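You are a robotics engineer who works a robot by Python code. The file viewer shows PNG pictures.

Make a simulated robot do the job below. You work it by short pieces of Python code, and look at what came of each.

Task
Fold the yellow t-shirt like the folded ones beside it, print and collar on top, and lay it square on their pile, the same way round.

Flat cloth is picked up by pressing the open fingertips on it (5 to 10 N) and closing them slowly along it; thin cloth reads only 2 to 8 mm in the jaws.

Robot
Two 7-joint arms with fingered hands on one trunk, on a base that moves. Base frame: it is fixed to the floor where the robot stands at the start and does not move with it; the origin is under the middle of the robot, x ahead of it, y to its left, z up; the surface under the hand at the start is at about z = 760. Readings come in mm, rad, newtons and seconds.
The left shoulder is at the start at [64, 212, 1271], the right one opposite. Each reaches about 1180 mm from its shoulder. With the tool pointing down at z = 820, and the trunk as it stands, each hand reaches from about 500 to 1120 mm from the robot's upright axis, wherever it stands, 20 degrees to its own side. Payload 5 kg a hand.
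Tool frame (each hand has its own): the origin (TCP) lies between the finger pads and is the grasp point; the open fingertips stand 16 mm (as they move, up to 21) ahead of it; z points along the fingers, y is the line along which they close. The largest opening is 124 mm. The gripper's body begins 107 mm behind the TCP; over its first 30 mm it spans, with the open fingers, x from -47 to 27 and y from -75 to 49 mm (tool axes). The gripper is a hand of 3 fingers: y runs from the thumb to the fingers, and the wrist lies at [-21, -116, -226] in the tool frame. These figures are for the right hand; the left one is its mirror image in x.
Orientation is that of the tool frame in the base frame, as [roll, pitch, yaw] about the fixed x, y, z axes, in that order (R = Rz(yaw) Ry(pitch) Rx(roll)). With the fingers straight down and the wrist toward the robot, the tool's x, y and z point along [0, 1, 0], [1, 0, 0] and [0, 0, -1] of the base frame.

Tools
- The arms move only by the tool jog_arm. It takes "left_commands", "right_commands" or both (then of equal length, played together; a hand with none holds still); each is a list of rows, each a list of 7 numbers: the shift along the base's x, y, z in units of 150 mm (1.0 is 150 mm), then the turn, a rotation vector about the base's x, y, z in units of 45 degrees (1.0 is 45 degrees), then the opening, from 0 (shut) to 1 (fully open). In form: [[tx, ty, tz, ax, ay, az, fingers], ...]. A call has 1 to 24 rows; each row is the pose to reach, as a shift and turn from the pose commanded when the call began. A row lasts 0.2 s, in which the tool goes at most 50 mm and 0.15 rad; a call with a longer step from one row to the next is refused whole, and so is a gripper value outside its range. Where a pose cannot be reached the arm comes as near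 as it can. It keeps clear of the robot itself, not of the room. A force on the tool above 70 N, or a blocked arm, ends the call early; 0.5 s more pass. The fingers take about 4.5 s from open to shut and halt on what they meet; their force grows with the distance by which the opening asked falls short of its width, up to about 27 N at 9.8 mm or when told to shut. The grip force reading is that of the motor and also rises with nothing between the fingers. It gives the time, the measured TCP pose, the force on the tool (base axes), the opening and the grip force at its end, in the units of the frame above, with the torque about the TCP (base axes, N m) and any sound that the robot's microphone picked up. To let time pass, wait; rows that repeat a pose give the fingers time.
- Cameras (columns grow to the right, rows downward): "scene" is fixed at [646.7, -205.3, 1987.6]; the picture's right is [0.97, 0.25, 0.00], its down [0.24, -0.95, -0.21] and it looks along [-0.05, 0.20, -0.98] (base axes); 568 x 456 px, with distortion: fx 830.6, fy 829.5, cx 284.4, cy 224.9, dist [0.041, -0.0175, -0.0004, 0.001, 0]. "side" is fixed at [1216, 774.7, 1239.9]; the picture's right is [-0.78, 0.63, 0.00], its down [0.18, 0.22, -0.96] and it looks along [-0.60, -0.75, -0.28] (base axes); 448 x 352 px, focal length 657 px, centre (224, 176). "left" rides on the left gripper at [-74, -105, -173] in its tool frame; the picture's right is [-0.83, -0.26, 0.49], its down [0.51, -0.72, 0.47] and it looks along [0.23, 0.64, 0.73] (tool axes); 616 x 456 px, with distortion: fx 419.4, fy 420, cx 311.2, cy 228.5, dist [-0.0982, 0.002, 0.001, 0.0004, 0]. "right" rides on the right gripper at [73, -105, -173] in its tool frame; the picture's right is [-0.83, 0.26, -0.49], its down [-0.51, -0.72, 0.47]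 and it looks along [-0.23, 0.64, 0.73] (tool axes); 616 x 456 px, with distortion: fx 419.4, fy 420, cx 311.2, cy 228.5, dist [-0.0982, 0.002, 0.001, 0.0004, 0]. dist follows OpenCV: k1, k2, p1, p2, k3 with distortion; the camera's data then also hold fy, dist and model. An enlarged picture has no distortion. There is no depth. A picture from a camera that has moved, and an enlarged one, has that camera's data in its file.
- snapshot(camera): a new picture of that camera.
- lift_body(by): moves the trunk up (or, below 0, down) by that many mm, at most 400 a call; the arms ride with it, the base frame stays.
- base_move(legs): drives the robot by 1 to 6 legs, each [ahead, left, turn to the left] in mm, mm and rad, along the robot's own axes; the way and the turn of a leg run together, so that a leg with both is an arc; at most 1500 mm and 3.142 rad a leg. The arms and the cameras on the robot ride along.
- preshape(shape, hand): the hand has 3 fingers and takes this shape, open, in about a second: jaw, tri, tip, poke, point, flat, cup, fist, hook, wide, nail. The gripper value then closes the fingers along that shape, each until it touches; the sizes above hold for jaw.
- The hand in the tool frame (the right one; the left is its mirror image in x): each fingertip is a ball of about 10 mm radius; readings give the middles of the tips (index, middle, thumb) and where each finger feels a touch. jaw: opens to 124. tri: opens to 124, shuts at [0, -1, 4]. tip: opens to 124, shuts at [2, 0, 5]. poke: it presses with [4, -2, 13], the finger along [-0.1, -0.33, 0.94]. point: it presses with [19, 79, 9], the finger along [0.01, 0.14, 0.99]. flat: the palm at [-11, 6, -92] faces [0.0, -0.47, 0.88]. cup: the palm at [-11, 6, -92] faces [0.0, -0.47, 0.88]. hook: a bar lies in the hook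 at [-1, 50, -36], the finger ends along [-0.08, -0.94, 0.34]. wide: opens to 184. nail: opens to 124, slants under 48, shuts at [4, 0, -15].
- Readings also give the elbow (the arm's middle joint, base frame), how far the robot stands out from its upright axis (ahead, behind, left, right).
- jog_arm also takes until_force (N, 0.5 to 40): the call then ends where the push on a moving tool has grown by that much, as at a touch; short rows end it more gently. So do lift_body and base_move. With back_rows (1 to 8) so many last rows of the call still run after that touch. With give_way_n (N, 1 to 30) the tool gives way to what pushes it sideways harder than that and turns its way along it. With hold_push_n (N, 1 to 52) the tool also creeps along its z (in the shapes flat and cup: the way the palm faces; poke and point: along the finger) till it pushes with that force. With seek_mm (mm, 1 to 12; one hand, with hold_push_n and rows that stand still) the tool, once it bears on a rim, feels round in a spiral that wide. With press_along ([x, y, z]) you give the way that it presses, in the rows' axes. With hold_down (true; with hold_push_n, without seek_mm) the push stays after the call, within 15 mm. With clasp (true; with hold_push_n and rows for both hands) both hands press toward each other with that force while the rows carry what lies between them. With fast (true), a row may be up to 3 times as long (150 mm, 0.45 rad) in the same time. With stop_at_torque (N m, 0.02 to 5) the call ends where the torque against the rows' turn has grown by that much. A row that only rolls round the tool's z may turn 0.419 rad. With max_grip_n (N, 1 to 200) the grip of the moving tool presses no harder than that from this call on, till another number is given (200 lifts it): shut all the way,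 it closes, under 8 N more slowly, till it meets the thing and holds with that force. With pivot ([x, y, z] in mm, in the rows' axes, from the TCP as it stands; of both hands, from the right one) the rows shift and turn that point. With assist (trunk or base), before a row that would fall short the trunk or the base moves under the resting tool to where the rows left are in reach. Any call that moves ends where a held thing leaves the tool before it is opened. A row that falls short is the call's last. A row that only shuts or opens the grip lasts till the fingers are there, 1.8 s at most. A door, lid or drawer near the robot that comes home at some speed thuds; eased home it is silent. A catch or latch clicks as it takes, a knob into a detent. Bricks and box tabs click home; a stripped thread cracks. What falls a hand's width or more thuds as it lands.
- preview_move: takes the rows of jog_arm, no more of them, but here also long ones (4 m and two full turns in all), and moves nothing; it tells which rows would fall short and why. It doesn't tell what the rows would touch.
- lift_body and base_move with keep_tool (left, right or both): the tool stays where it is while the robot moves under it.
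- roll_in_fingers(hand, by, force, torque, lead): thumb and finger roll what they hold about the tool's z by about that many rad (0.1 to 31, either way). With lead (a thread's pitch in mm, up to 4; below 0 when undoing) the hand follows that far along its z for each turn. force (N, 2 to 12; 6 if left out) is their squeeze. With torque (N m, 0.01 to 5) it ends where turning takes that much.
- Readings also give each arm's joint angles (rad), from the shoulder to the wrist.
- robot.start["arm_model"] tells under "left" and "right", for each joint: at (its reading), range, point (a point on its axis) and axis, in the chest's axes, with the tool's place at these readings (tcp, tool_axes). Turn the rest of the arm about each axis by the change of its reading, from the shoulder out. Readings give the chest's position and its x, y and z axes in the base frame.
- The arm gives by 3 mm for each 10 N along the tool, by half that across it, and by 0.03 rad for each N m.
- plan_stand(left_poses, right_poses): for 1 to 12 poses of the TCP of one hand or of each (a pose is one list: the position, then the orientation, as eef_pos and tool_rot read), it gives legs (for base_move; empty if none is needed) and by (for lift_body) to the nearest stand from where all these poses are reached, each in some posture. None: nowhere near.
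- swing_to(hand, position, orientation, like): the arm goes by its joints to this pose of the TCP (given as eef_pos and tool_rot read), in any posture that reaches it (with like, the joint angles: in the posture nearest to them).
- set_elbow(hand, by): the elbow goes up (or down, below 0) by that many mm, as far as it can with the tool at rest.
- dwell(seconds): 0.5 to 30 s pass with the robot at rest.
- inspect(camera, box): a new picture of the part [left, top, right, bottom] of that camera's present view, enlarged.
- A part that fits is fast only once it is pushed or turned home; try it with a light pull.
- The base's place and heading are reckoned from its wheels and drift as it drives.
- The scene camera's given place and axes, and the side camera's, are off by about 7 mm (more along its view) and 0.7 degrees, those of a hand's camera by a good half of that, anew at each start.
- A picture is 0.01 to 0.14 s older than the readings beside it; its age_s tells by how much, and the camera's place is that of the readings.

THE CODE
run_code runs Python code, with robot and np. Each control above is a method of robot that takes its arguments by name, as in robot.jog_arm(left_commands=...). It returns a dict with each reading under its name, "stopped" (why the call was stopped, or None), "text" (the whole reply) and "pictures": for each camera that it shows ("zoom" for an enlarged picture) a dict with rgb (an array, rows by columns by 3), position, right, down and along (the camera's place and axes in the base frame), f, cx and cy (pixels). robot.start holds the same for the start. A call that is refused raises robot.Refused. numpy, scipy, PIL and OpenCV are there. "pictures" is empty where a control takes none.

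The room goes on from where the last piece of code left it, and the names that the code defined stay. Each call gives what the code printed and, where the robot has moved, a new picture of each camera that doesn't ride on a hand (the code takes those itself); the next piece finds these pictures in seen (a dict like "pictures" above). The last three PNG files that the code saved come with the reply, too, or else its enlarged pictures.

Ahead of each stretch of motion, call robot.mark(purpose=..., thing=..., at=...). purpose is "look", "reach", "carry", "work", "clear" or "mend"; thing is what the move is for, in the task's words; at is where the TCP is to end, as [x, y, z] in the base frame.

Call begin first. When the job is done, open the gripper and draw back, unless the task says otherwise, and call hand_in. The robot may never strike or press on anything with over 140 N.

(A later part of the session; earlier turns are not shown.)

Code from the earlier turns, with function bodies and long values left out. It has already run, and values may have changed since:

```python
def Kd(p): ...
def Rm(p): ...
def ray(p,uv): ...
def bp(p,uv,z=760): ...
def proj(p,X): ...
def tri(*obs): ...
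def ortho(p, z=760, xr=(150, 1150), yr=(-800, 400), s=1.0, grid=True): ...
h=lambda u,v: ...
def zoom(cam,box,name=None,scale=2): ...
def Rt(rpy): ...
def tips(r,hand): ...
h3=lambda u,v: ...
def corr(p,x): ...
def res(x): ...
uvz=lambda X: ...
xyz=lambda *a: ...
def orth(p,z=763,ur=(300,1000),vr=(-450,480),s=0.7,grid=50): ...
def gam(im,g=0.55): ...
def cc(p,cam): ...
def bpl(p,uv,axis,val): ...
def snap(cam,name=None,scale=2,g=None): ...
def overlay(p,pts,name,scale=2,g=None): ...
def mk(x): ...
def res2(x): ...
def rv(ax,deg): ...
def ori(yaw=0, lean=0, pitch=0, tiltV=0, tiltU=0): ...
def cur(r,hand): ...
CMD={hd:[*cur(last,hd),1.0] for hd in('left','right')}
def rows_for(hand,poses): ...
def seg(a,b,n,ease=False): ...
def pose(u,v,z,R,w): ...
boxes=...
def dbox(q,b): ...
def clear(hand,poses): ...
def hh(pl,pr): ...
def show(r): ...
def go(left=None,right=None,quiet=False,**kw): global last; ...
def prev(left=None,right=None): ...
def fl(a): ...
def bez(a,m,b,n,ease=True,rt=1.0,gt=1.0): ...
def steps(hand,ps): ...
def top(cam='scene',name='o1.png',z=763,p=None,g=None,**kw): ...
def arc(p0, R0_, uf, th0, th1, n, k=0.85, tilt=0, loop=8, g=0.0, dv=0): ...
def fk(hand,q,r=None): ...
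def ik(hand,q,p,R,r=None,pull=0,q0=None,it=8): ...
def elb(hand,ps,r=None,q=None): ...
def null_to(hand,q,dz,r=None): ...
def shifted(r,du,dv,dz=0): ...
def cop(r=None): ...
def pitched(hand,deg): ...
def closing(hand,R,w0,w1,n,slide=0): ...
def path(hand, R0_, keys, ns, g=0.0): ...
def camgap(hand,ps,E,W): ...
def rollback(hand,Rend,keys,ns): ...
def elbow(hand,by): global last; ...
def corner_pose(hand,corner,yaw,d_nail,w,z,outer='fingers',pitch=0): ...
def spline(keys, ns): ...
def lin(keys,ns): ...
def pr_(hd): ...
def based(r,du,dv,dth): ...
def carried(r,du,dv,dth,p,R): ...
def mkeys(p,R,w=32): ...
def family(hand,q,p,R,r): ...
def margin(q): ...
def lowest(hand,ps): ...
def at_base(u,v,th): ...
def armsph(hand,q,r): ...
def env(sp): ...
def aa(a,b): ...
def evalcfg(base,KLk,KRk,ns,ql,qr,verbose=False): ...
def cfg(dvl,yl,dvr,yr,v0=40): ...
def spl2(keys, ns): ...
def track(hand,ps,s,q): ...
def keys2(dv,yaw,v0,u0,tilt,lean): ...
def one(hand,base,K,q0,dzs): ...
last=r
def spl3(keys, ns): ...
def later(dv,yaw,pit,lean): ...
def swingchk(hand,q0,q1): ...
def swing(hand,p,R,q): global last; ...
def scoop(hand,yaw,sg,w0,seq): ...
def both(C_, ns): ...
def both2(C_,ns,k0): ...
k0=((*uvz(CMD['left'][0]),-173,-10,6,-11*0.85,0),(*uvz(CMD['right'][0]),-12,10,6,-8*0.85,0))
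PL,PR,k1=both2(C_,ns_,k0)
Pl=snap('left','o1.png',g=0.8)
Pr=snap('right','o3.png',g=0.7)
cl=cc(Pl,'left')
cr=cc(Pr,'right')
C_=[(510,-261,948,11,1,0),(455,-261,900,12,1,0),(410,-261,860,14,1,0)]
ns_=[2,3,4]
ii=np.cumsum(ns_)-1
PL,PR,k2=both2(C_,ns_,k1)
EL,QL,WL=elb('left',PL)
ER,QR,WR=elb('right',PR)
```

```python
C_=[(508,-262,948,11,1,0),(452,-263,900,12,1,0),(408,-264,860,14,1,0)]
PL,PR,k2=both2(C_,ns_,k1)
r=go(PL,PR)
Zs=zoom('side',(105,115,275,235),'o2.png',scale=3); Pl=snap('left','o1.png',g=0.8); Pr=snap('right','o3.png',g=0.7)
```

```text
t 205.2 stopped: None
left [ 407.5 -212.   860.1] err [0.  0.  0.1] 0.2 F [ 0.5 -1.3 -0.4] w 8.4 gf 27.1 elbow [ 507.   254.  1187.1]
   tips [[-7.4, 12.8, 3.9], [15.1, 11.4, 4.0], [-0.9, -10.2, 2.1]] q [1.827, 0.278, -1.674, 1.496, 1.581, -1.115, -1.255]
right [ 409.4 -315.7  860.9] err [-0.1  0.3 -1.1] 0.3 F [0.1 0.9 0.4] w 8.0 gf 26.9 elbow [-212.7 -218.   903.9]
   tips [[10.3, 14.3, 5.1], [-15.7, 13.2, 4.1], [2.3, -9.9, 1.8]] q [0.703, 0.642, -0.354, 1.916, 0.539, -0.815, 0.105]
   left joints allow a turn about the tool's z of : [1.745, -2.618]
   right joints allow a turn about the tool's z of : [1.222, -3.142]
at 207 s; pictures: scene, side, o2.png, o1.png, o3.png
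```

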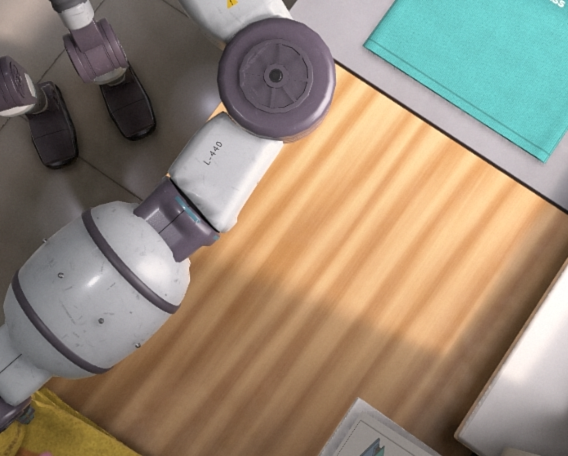

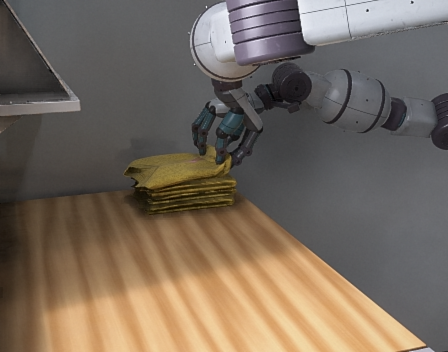

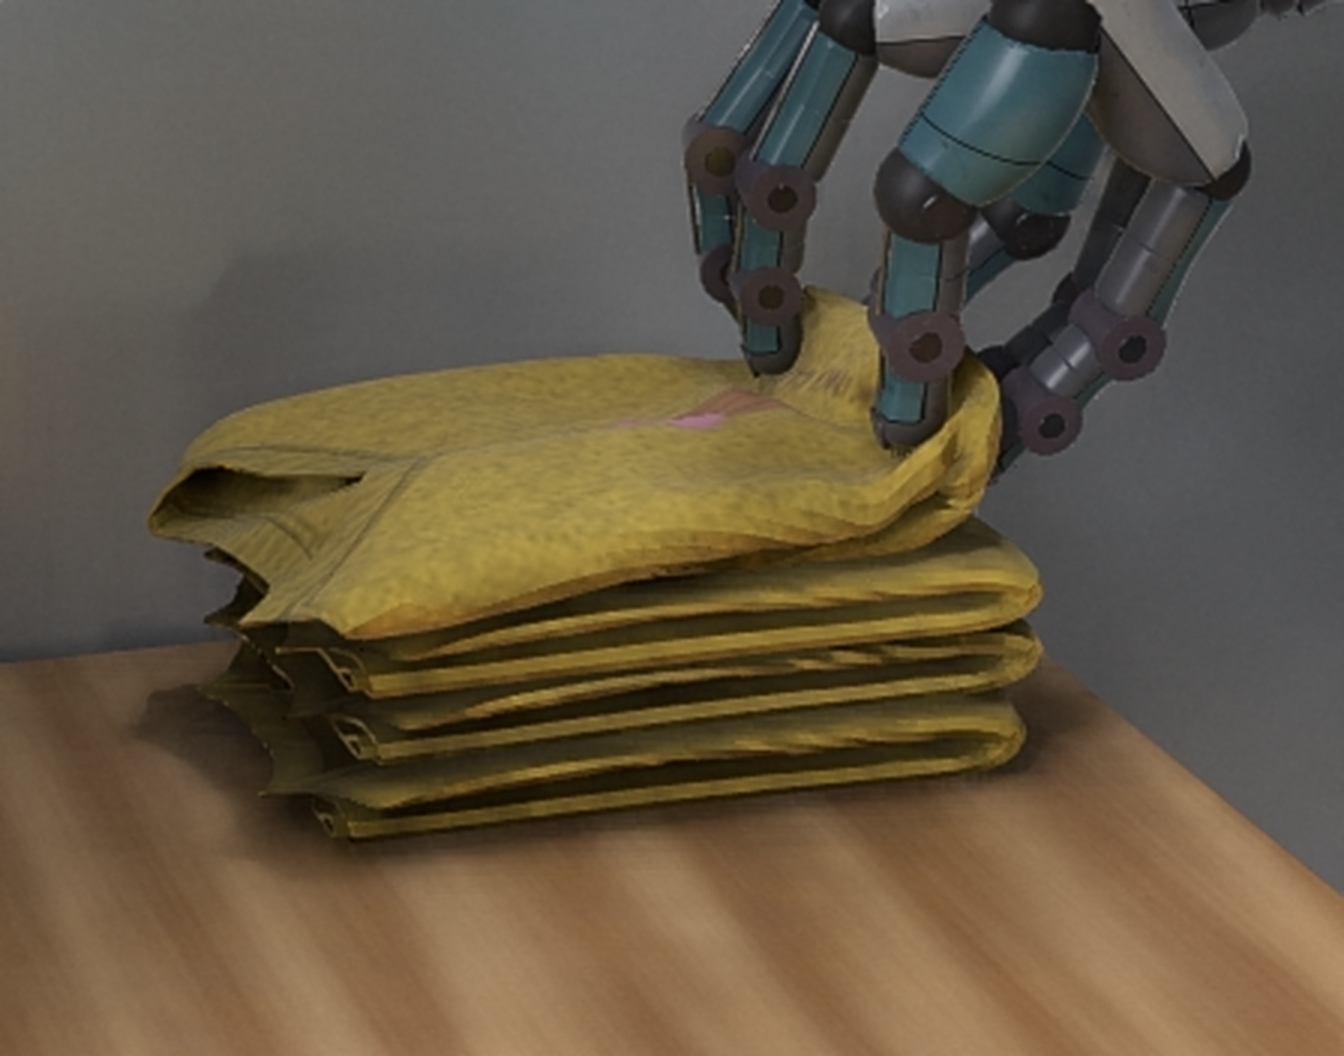

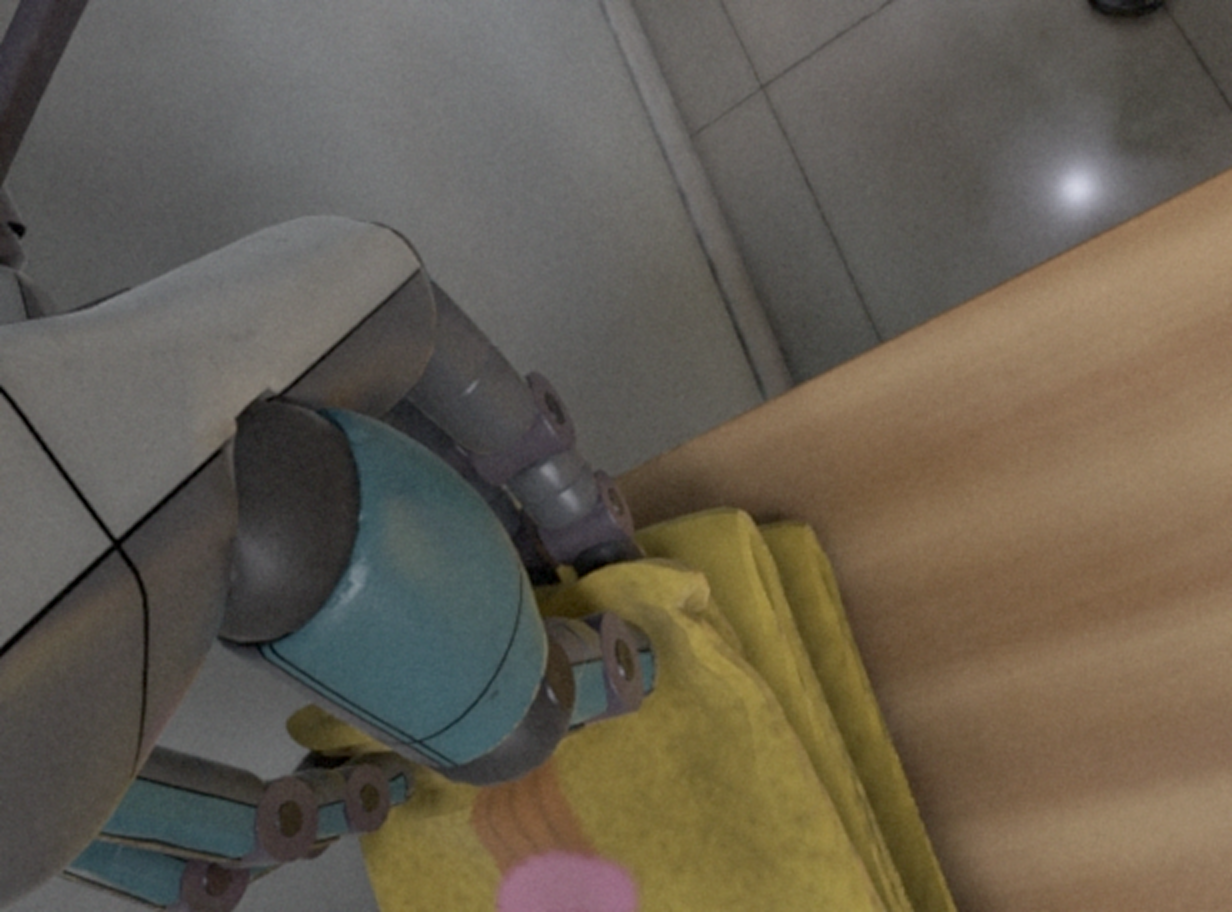

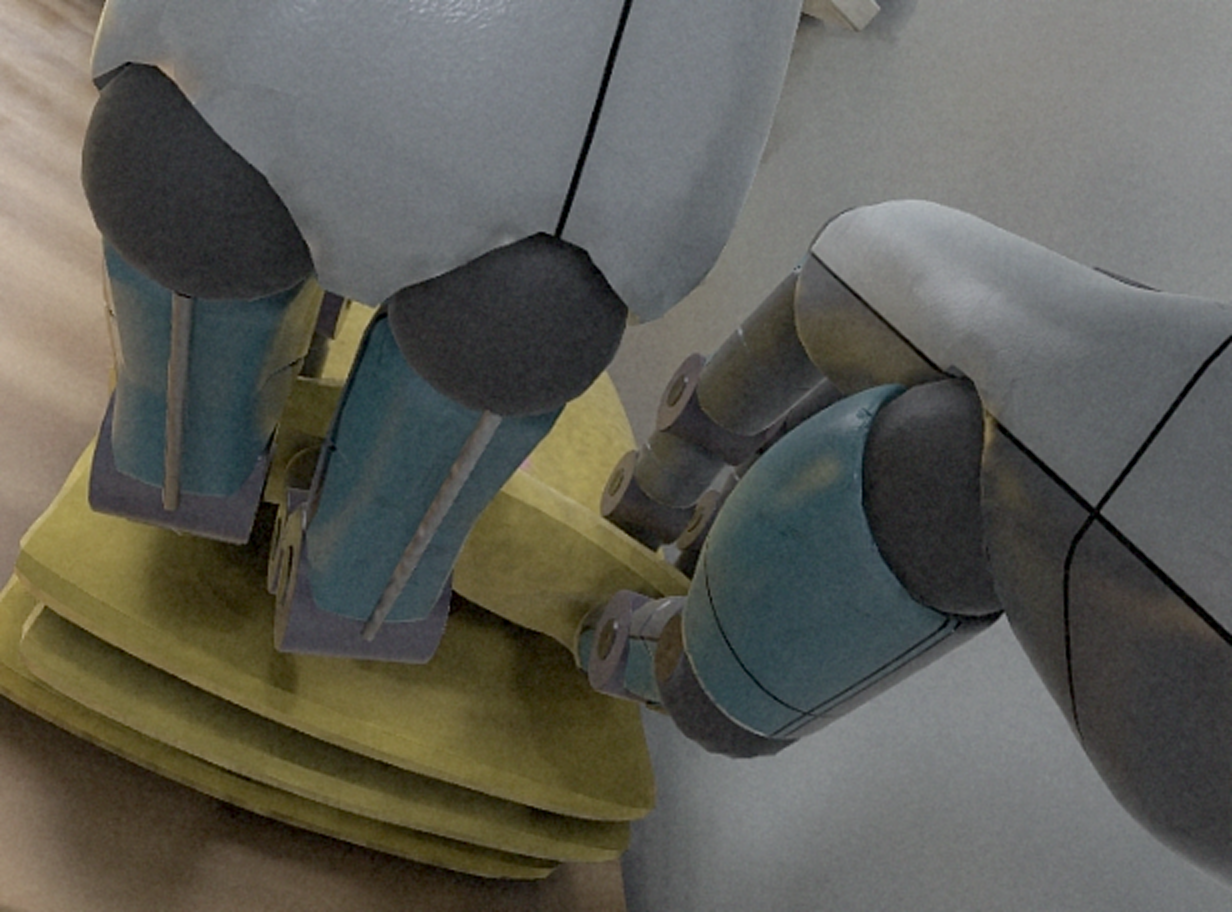

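```python
Za=zoom('scene',(0,350,150,456),'o1.png')
cl=cc(Pl,'left'); cr=cc(Pr,'right')
print('L: pile corner',bpl(cl,h(742,510),2,816).round(),'pile edge',bpl(cl,h(870,850),2,816).round(),'packet corner',bpl(cl,h(706,575),2,858).round(),'packet edge',[bpl(cl,h(*q),2,z).round().tolist() for q,z in [((770,680),840),((850,850),838),((878,908),836)]],'right edge',bpl(cl,h(365,860),2,845).round(),'cup',bpl(cl,h(568,900),2,845).round(),bpl(cl,h(515,790),2,843).round())
print('R: pile corners',bpl(cr,h(20,560),2,814).round(),bpl(cr,h(652,805),2,814).round())
print([uvz(cur(last,hd)[0]).round() for hd in('left','right')])
Zl=zoom('left',(150,260,480,455),'o2.png')
```

```text
L: pile corner [ 386. -181.  816.] pile edge [ 484. -183.  816.] packet corner [ 404. -179.  858.] packet edge [[432.0, -182.0, 840.0], [477.0, -179.0, 838.0], [493.0, -179.0, 836.0]] right edge [ 446. -346.  845.] cup [ 472. -264.  845.] [ 439. -272.  843.]
R: pile corners [ 393. -184.  814.] [ 393. -356.  814.]
[array([ 408., -212.,  860.]), array([ 409., -316.,  861.])]
at 211 s; pictures: o1.png, o2.png
```

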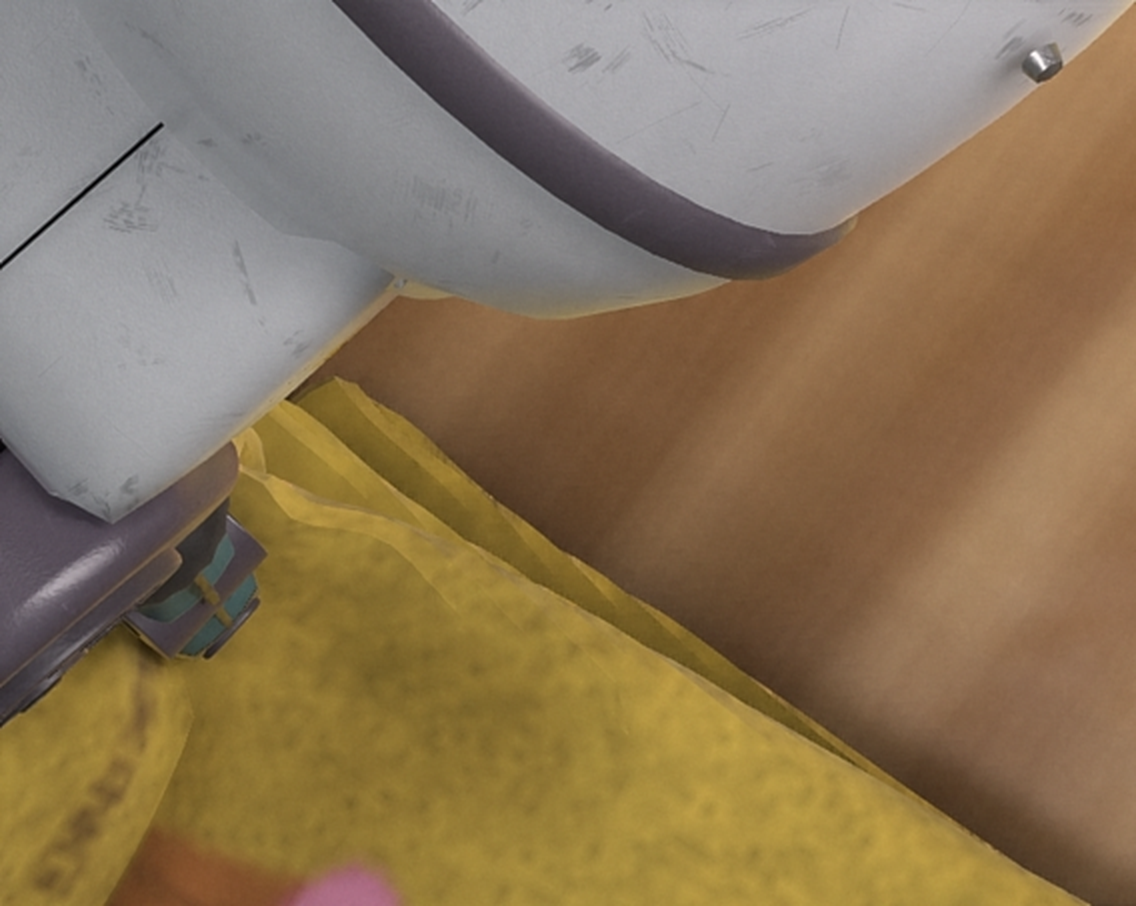

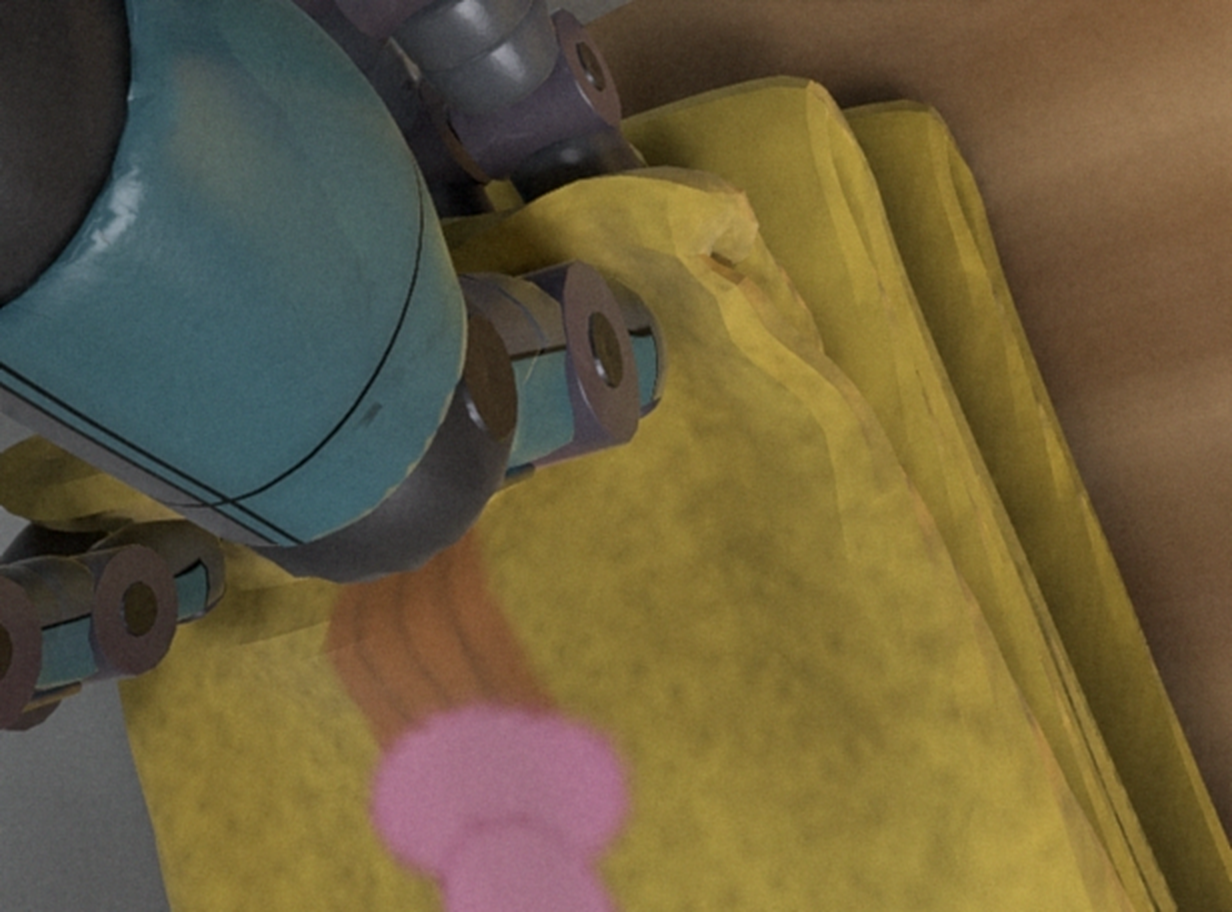

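```python
ca=cc(Za,'scene'); print([bpl(ca,h(*q),2,z).round().tolist() for q,z in [((480,560),838),((830,755),836),((1090,903),830)]])
C_=[(401,-264,851,12,1,0),(389,-264,852,8,1,26),(368,-264,854,2,1,36),(362,-258,880,2,1,40),(372,-235,945,4,1,44)]
ns_=[3,4,3,2,3]; ii=np.cumsum(ns_)-1
PL,PR,k3=both2(C_,ns_,k2)
EL,QL,WL=elb('left',PL); ER,QR,WR=elb('right',PR)
print(steps('left',PL),steps('right',PR),hh(PL,PR),min(camgap('left',PL,EL,WL)),[env(armsph('left',QL[i],last)) for i in ii],[env(armsph('right',QR[i],last)) for i in ii],ER[ii].round().tolist(),QR[ii].round(2).tolist())
def lowpile(ps): return [round(min(dbox(uvz(p+R@np.array([x,sg*(g*62+10),4.5])),boxes['pile'])-10 for x in(-16,16) for sg in(-1,1))) for p,R,g in ps]
print(lowpile(PL),lowpile(PR))
prev(PL,PR)
```

```text
[[452.0, -175.0, 838.0], [523.0, -167.0, 836.0], [575.0, -163.0, 830.0]]
(np.float64(27.6), 0.045) (np.float64(27.6), 0.045) 22 79 [('pile', 42), ('pile', 50), ('pile', 65), ('pile', 90), ('pile', 145)] [('wallR', 35), ('wallR', 37), ('wallR', 35), ('wallR', 36), ('wallR', 44)] [[-215.0, -220.0, 905.0], [-214.0, -227.0, 912.0], [-214.0, -239.0, 922.0], [-215.0, -245.0, 929.0], [-191.0, -256.0, 937.0]] [[0.7, 0.65, -0.36, 1.92, 0.54, -0.84, 0.11], [0.72, 0.67, -0.37, 1.94, 0.54, -0.93, 0.12], [0.74, 0.69, -0.38, 1.97, 0.55, -1.06, 0.14], [0.76, 0.71, -0.37, 2.01, 0.57, -1.11, 0.16], [0.83, 0.69, -0.36, 2.1, 0.58, -1.22, 0.21]]
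[16, 12, 11, 11, 10, 10, 12, 18, 22, 23, 32, 49, 67, 87, 108] [19, 16, 14, 14, 13, 12, 12, 15, 23, 27, 37, 53, 68, 86, 107]
every row is in reach
left fingertips at the last pose, as now bent (base frame): [[282.0, -285.0, 937.0], [278.0, -308.0, 942.0], [302.0, -295.0, 945.0]]
right fingertips at the last pose, as now bent (base frame): [[278.0, -392.0, 944.0], [264.0, -413.0, 948.0], [253.0, -387.0, 942.0]]
at 214 s; pictures: scene, side
```

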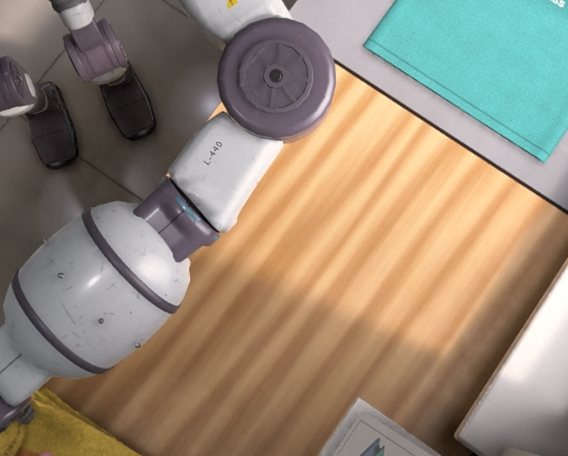

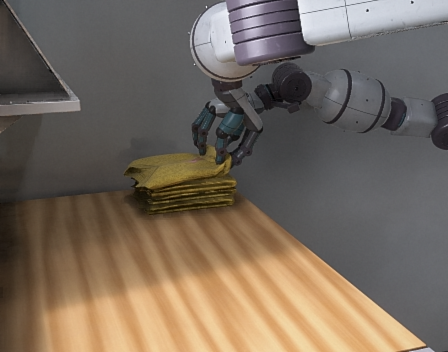

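```python
robot.mark(purpose='carry',thing='folded yellow t-shirt (set it down on the pile)',at=[float(x) for x in PR[2][0]])
r=go(PL[:3],PR[:3],quiet=True)
robot.mark(purpose='clear',thing='folded yellow t-shirt (let go and rise)',at=[float(x) for x in PR[-1][0]])
r=go(PL[3:],PR[3:])
Zs=zoom('side',(105,115,275,235),'o2.png',scale=3); Pl=snap('left','o1.png',g=0.8); Pr=snap('right','o3.png',g=0.7)
```

```text
t 218.7 stopped: None
left [ 371.8 -182.9  945.4] err [0.3 0.1 0.4] 0.2 F [-0.1 -0.3 -0.3] w 41.8 gf 0.1 elbow [ 522.5  285.7 1211.1]
   tips [[-8.4, 31.3, 5.8], [16.5, 31.3, 5.3], [0.4, -31.5, 4.5]] q [1.866, 0.353, -1.567, 1.604, 1.784, -1.199, -1.271]
right [ 373.6 -286.4  946.7] err [ 0.1  0.6 -0.3] 0.2 F [-0.1 -0.1  0. ] w 43.8 gf 0.0 elbow [-190.5 -255.   937.1]
   tips [[7.8, 31.2, 5.1], [-16.2, 30.3, 5.5], [0.3, -32.5, 2.7]] q [0.827, 0.691, -0.365, 2.096, 0.574, -1.218, 0.213]
   left joints allow a turn about the tool's z of : [1.571, -2.618]
   right joints allow a turn about the tool's z of : [1.222, -3.142]
at 219 s; pictures: scene, side, o2.png, o1.png, o3.png
```

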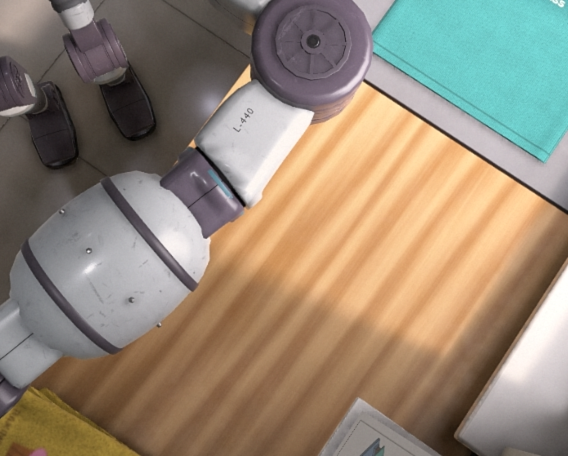

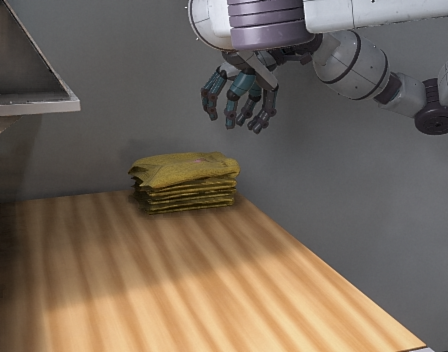

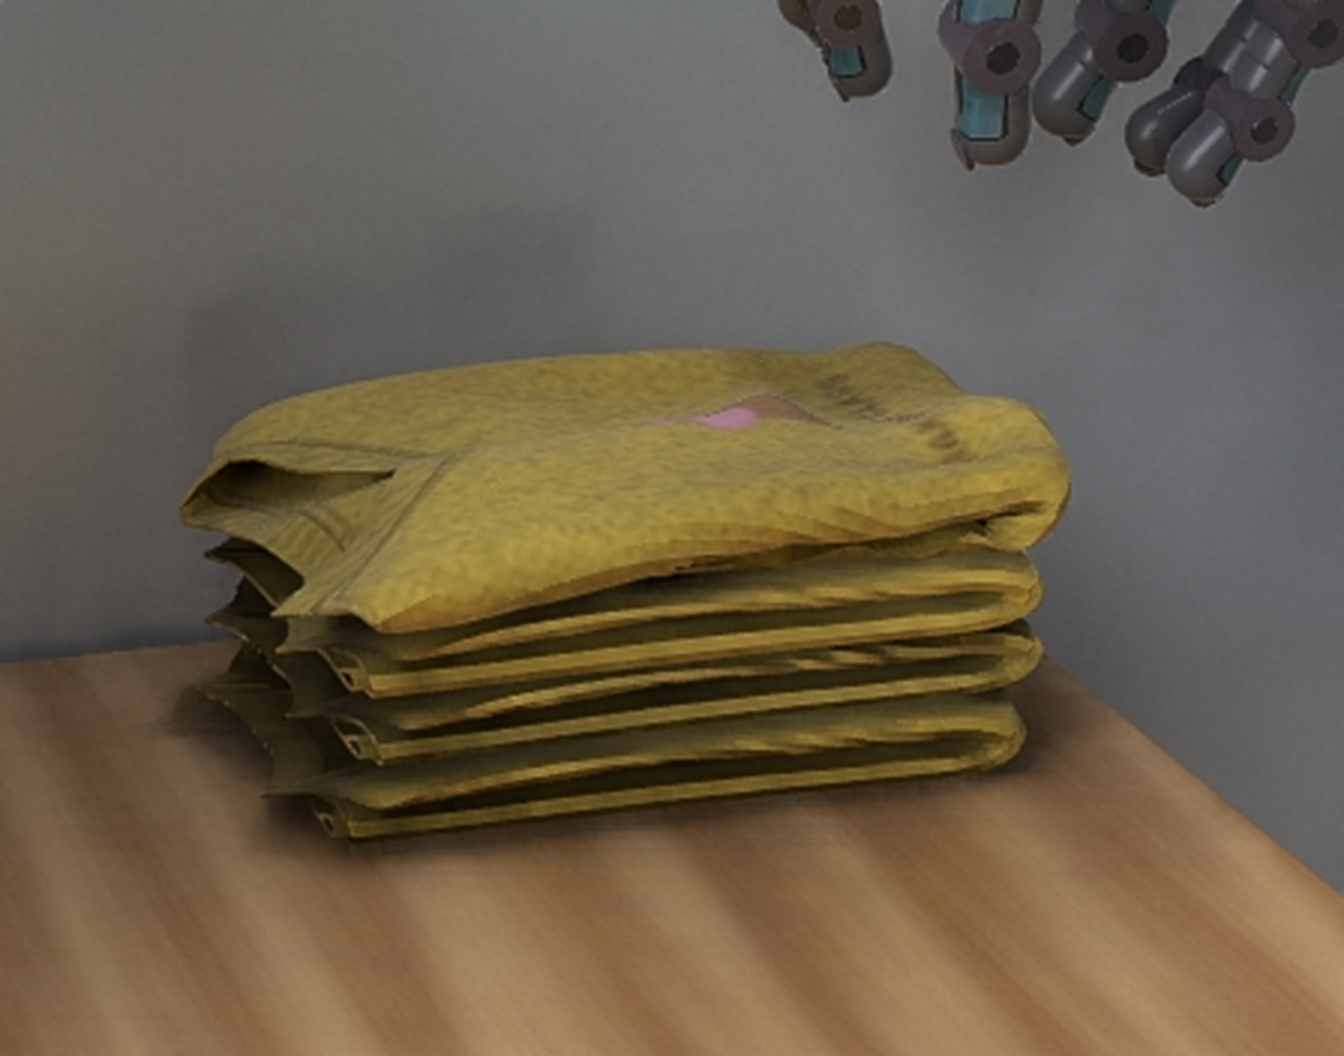

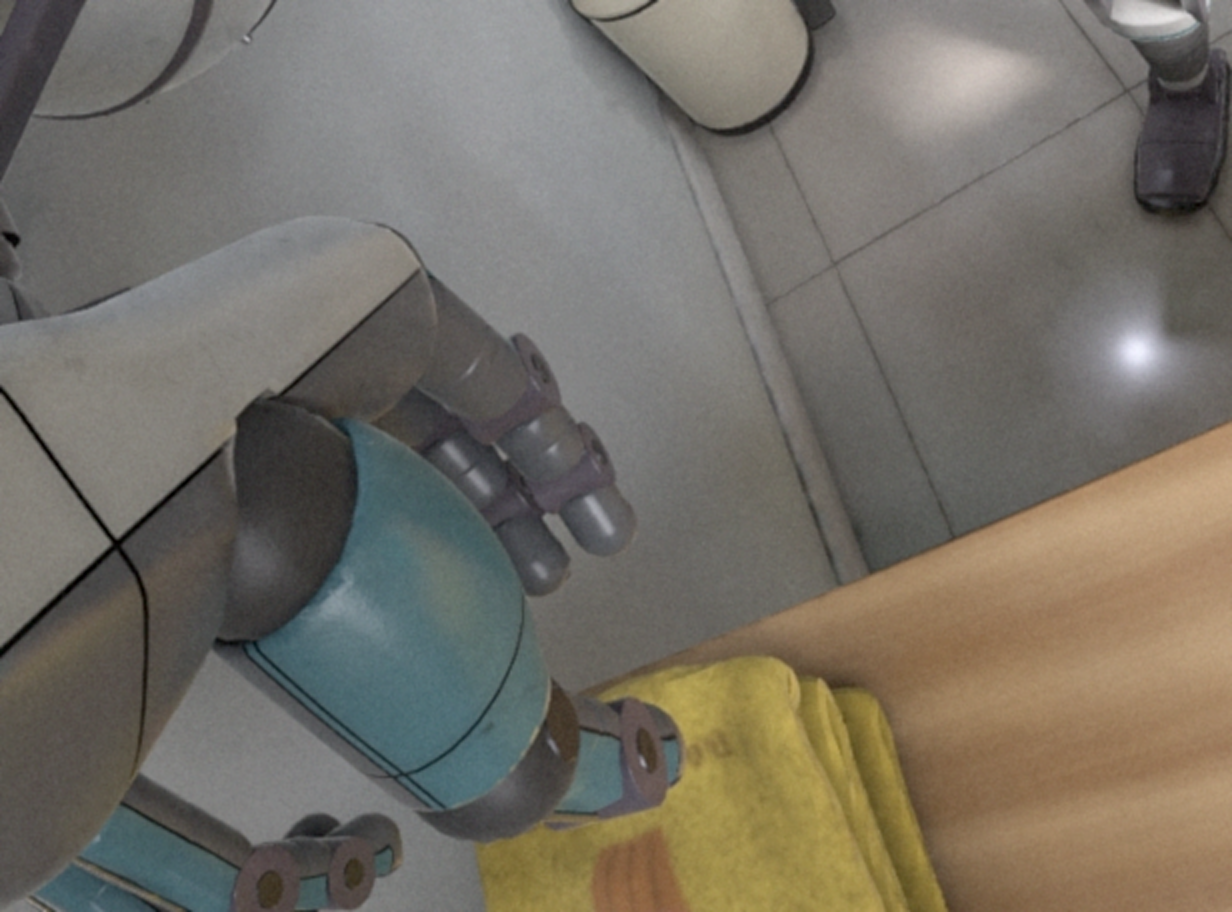

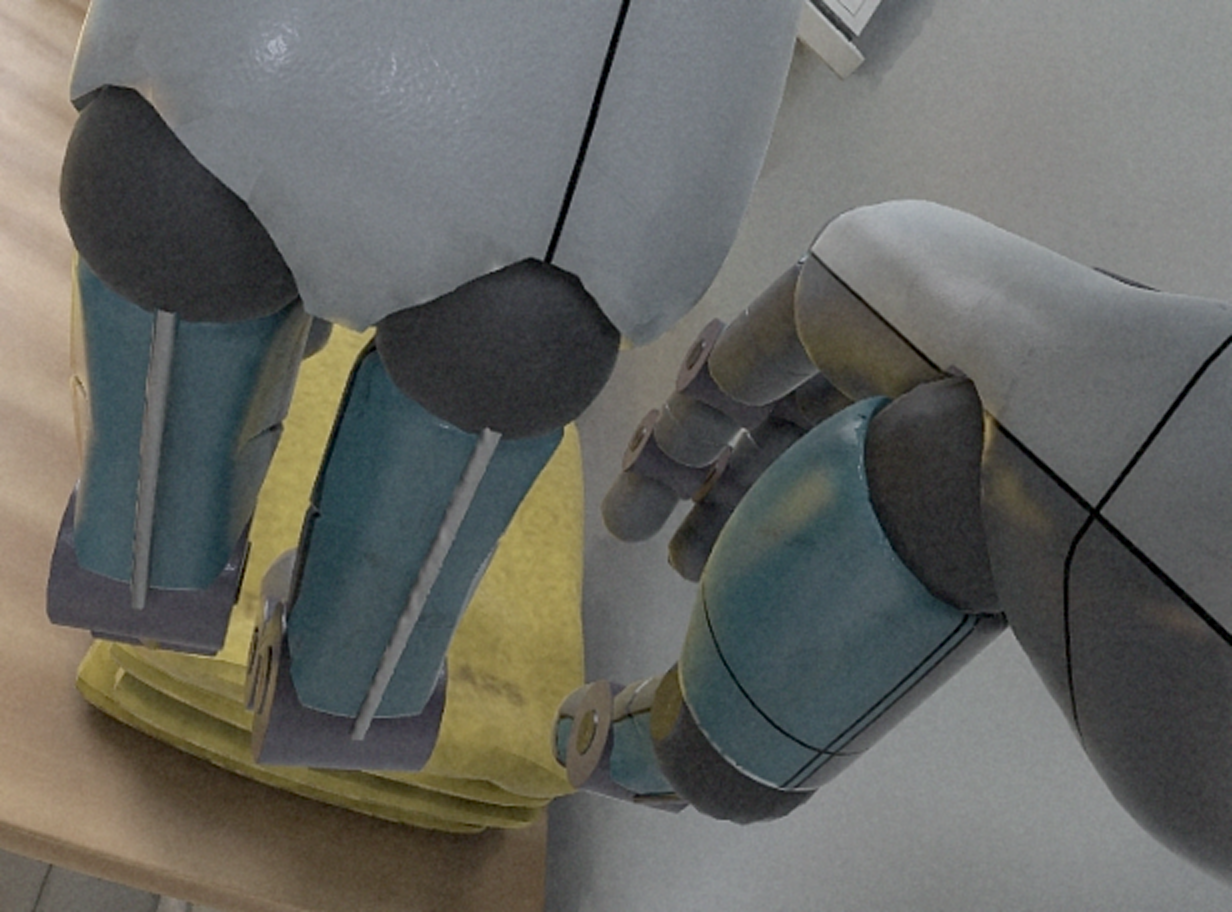

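```python
KL=[k3[0],(420,-40,975,-165,-8,3,-9,80),(480,130,1000,-145,-4,0,-4,124)]
KR=[k3[1],(378,-235,975,-12,12,4,-7,80),(385,-150,1005,-14,16,4,-4,124)]
PL=spl3(KL,[7,9]); PR=spl3(KR,[7,9])
EL,QL,WL=elb('left',PL); ER,QR,WR=elb('right',PR)
print(steps('left',PL),steps('right',PR),hh(PL,PR),min(camgap('left',PL,EL,WL)),min(env(armsph('left',q,last))[1] for q in QL),min(env(armsph('right',q,last))[1] for q in QR),ER[::5].round().tolist(),QR[-1].round(2),QL[-1].round(2),min(aa(armsph('left',a,last),armsph('right',b,last)) for a,b in zip(QL,QR)))
prev(PL,PR)
```

```text
(np.float64(22.7), 0.051) (np.float64(10.9), 0.012) 33 77 148 47 [[-189.0, -255.0, 936.0], [-175.0, -248.0, 929.0], [-158.0, -236.0, 918.0], [-135.0, -215.0, 901.0]] [ 0.8  0.5 -0.5  2.3  0.4 -1.4  0.4] [ 1.9  1.1 -1.5  2.   2.  -1.2 -1.1] 33
every row is in reach
left fingertips at the last pose, as now bent (base frame): [[464.0, -35.0, 994.0], [471.0, -58.0, 995.0], [528.0, -25.0, 997.0]]
right fingertips at the last pose, as now bent (base frame): [[346.0, -277.0, 1010.0], [333.0, -297.0, 1012.0], [290.0, -251.0, 990.0]]
at 219 s; pictures: scene, side
```

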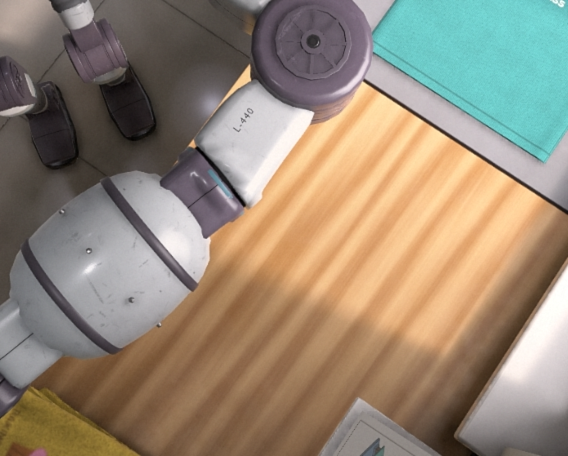

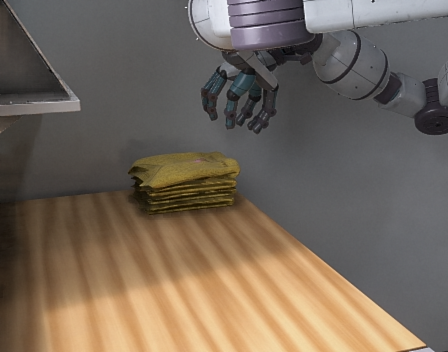

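```python
def camat(hand,p,R):
    P_=dict(Pl if hand=='left' else Pr); p0_,R0_=cur(last,hand); T_=R@R0_.T
    for k in('right','down','along'): P_[k]=T_@np.array(P_[k])
    P_['position']=p+T_@(np.array(P_['position'])-p0_); return P_
cor=xyz(np.array([[378,-178,840],[378,-350,840],[605,-350,835],[605,-175,835],[590,-180,762]],float))
KL=[k3[0],(425,-60,975,-145,-6,3,-8,80),(500,50,1010,-88,0,0,-2,124)]
PL=spl3(KL,[7,10]); PR=spl3(KR,[7,10])
print(proj(camat('left',*PL[-1][:2]),cor).round().tolist())
EL,QL,WL=elb('left',PL); ER,QR,WR=elb('right',PR)
print(steps('left',PL),steps('right',PR),[hh([a],[b]) for a,b in zip(PL,PR)],min(camgap('left',PL,EL,WL)),min(env(armsph('left',q,last))[1] for q in QL),QL[-1].round(2),min(aa(armsph('left',a,last),armsph('right',b,last)) for a,b in zip(QL,QR)))
```

```text
[[435.0, 141.0], [382.0, 68.0], [251.0, 156.0], [268.0, 244.0], [308.0, 261.0]]
(np.float64(21.9), 0.115) (np.float64(9.4), 0.011) [34, 44, 54, 64, 74, 82, 89, 96, 104, 108, 112, 116, 120, 125, 130, 135, 140] 81 148 [ 1.9  1.1 -1.6  2.1  1.4 -0.9  0.1] 34
at 219 s; pictures: none, as the robot has not moved
```

```python
KL=[k3[0],(425,-55,975,-140,-6,3,-8,80),(490,60,1010,-68,0,0,-2,124)]
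PL=spl3(KL,[7,11]); PR=spl3(KR,[7,11])
print(proj(camat('left',*PL[-1][:2]),cor).round().tolist())
EL,QL,WL=elb('left',PL); ER,QR,WR=elb('right',PR)
a_=min(aa(armsph('left',a,last),armsph('right',b,last)) for a,b in zip(QL,QR)); s_=steps('left',PL)
print(s_,a_,min(camgap('left',PL,EL,WL)),QL[-1].round(2))
assert a_>25 and s_[1]<0.15
robot.mark(purpose='clear',thing='folded yellow t-shirt on the pile',at=[float(x) for x in PL[-1][0]])
r=go(PL,PR)
Pl=snap('left'); uv=proj(Pl,cor); c_=uv.mean(0)
box=[int(max(0,c_[0]-150)),int(max(0,c_[1]-130)),int(min(616,c_[0]+150)),int(min(456,c_[1]+130))]
Zl=zoom('left',box,'o1.png'); Zs=zoom('side',(115,135,255,230),'o2.png',scale=3)
top('left','o3.png',z=838,p=Zl,ur=(340,650),vr=(-400,-130),s=0.3,grid=20,g=0.8)
```

```text
[[508.0, 134.0], [482.0, 36.0], [323.0, 98.0], [313.0, 193.0], [349.0, 218.0]]
(np.float64(23.1), 0.132) 34 81 [ 1.9  1.1 -1.6  2.2  1.1 -1.   0.7]
t 222.9 stopped: None
left [ 490.2   59.6 1010.5] err [ 0.2 -0.4  0.5] 0.1 F [-0.1  0.1 -0.1] w 117.0 gf 0.2 elbow [ 511.6  624.7 1240.9]
   tips [[-8.6, 69.1, 4.6], [15.5, 71.1, 5.4], [0.2, -72.0, 2.3]] q [1.876, 1.079, -1.527, 2.229, 1.082, -0.99, 0.698]
right [ 385.4 -148.6 1004.8] err [ 0.4  1.4 -0.2] 0.4 F [-0.2 -0.1  0.2] w 118.2 gf 0.0 elbow [-133.5 -214.   900. ]
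   tips [[8.5, 70.6, 4.6], [-16.3, 71.4, 5.0], [0.2, -71.3, 1.6]] q [0.848, 0.531, -0.452, 2.327, 0.37, -1.417, 0.421]
   left joints allow a turn about the tool's z of : [3.665, -2.094]
   right joints allow a turn about the tool's z of : [1.745, -4.189]
at 224 s; pictures: scene, side, o1.png, o2.png, o3.png
```

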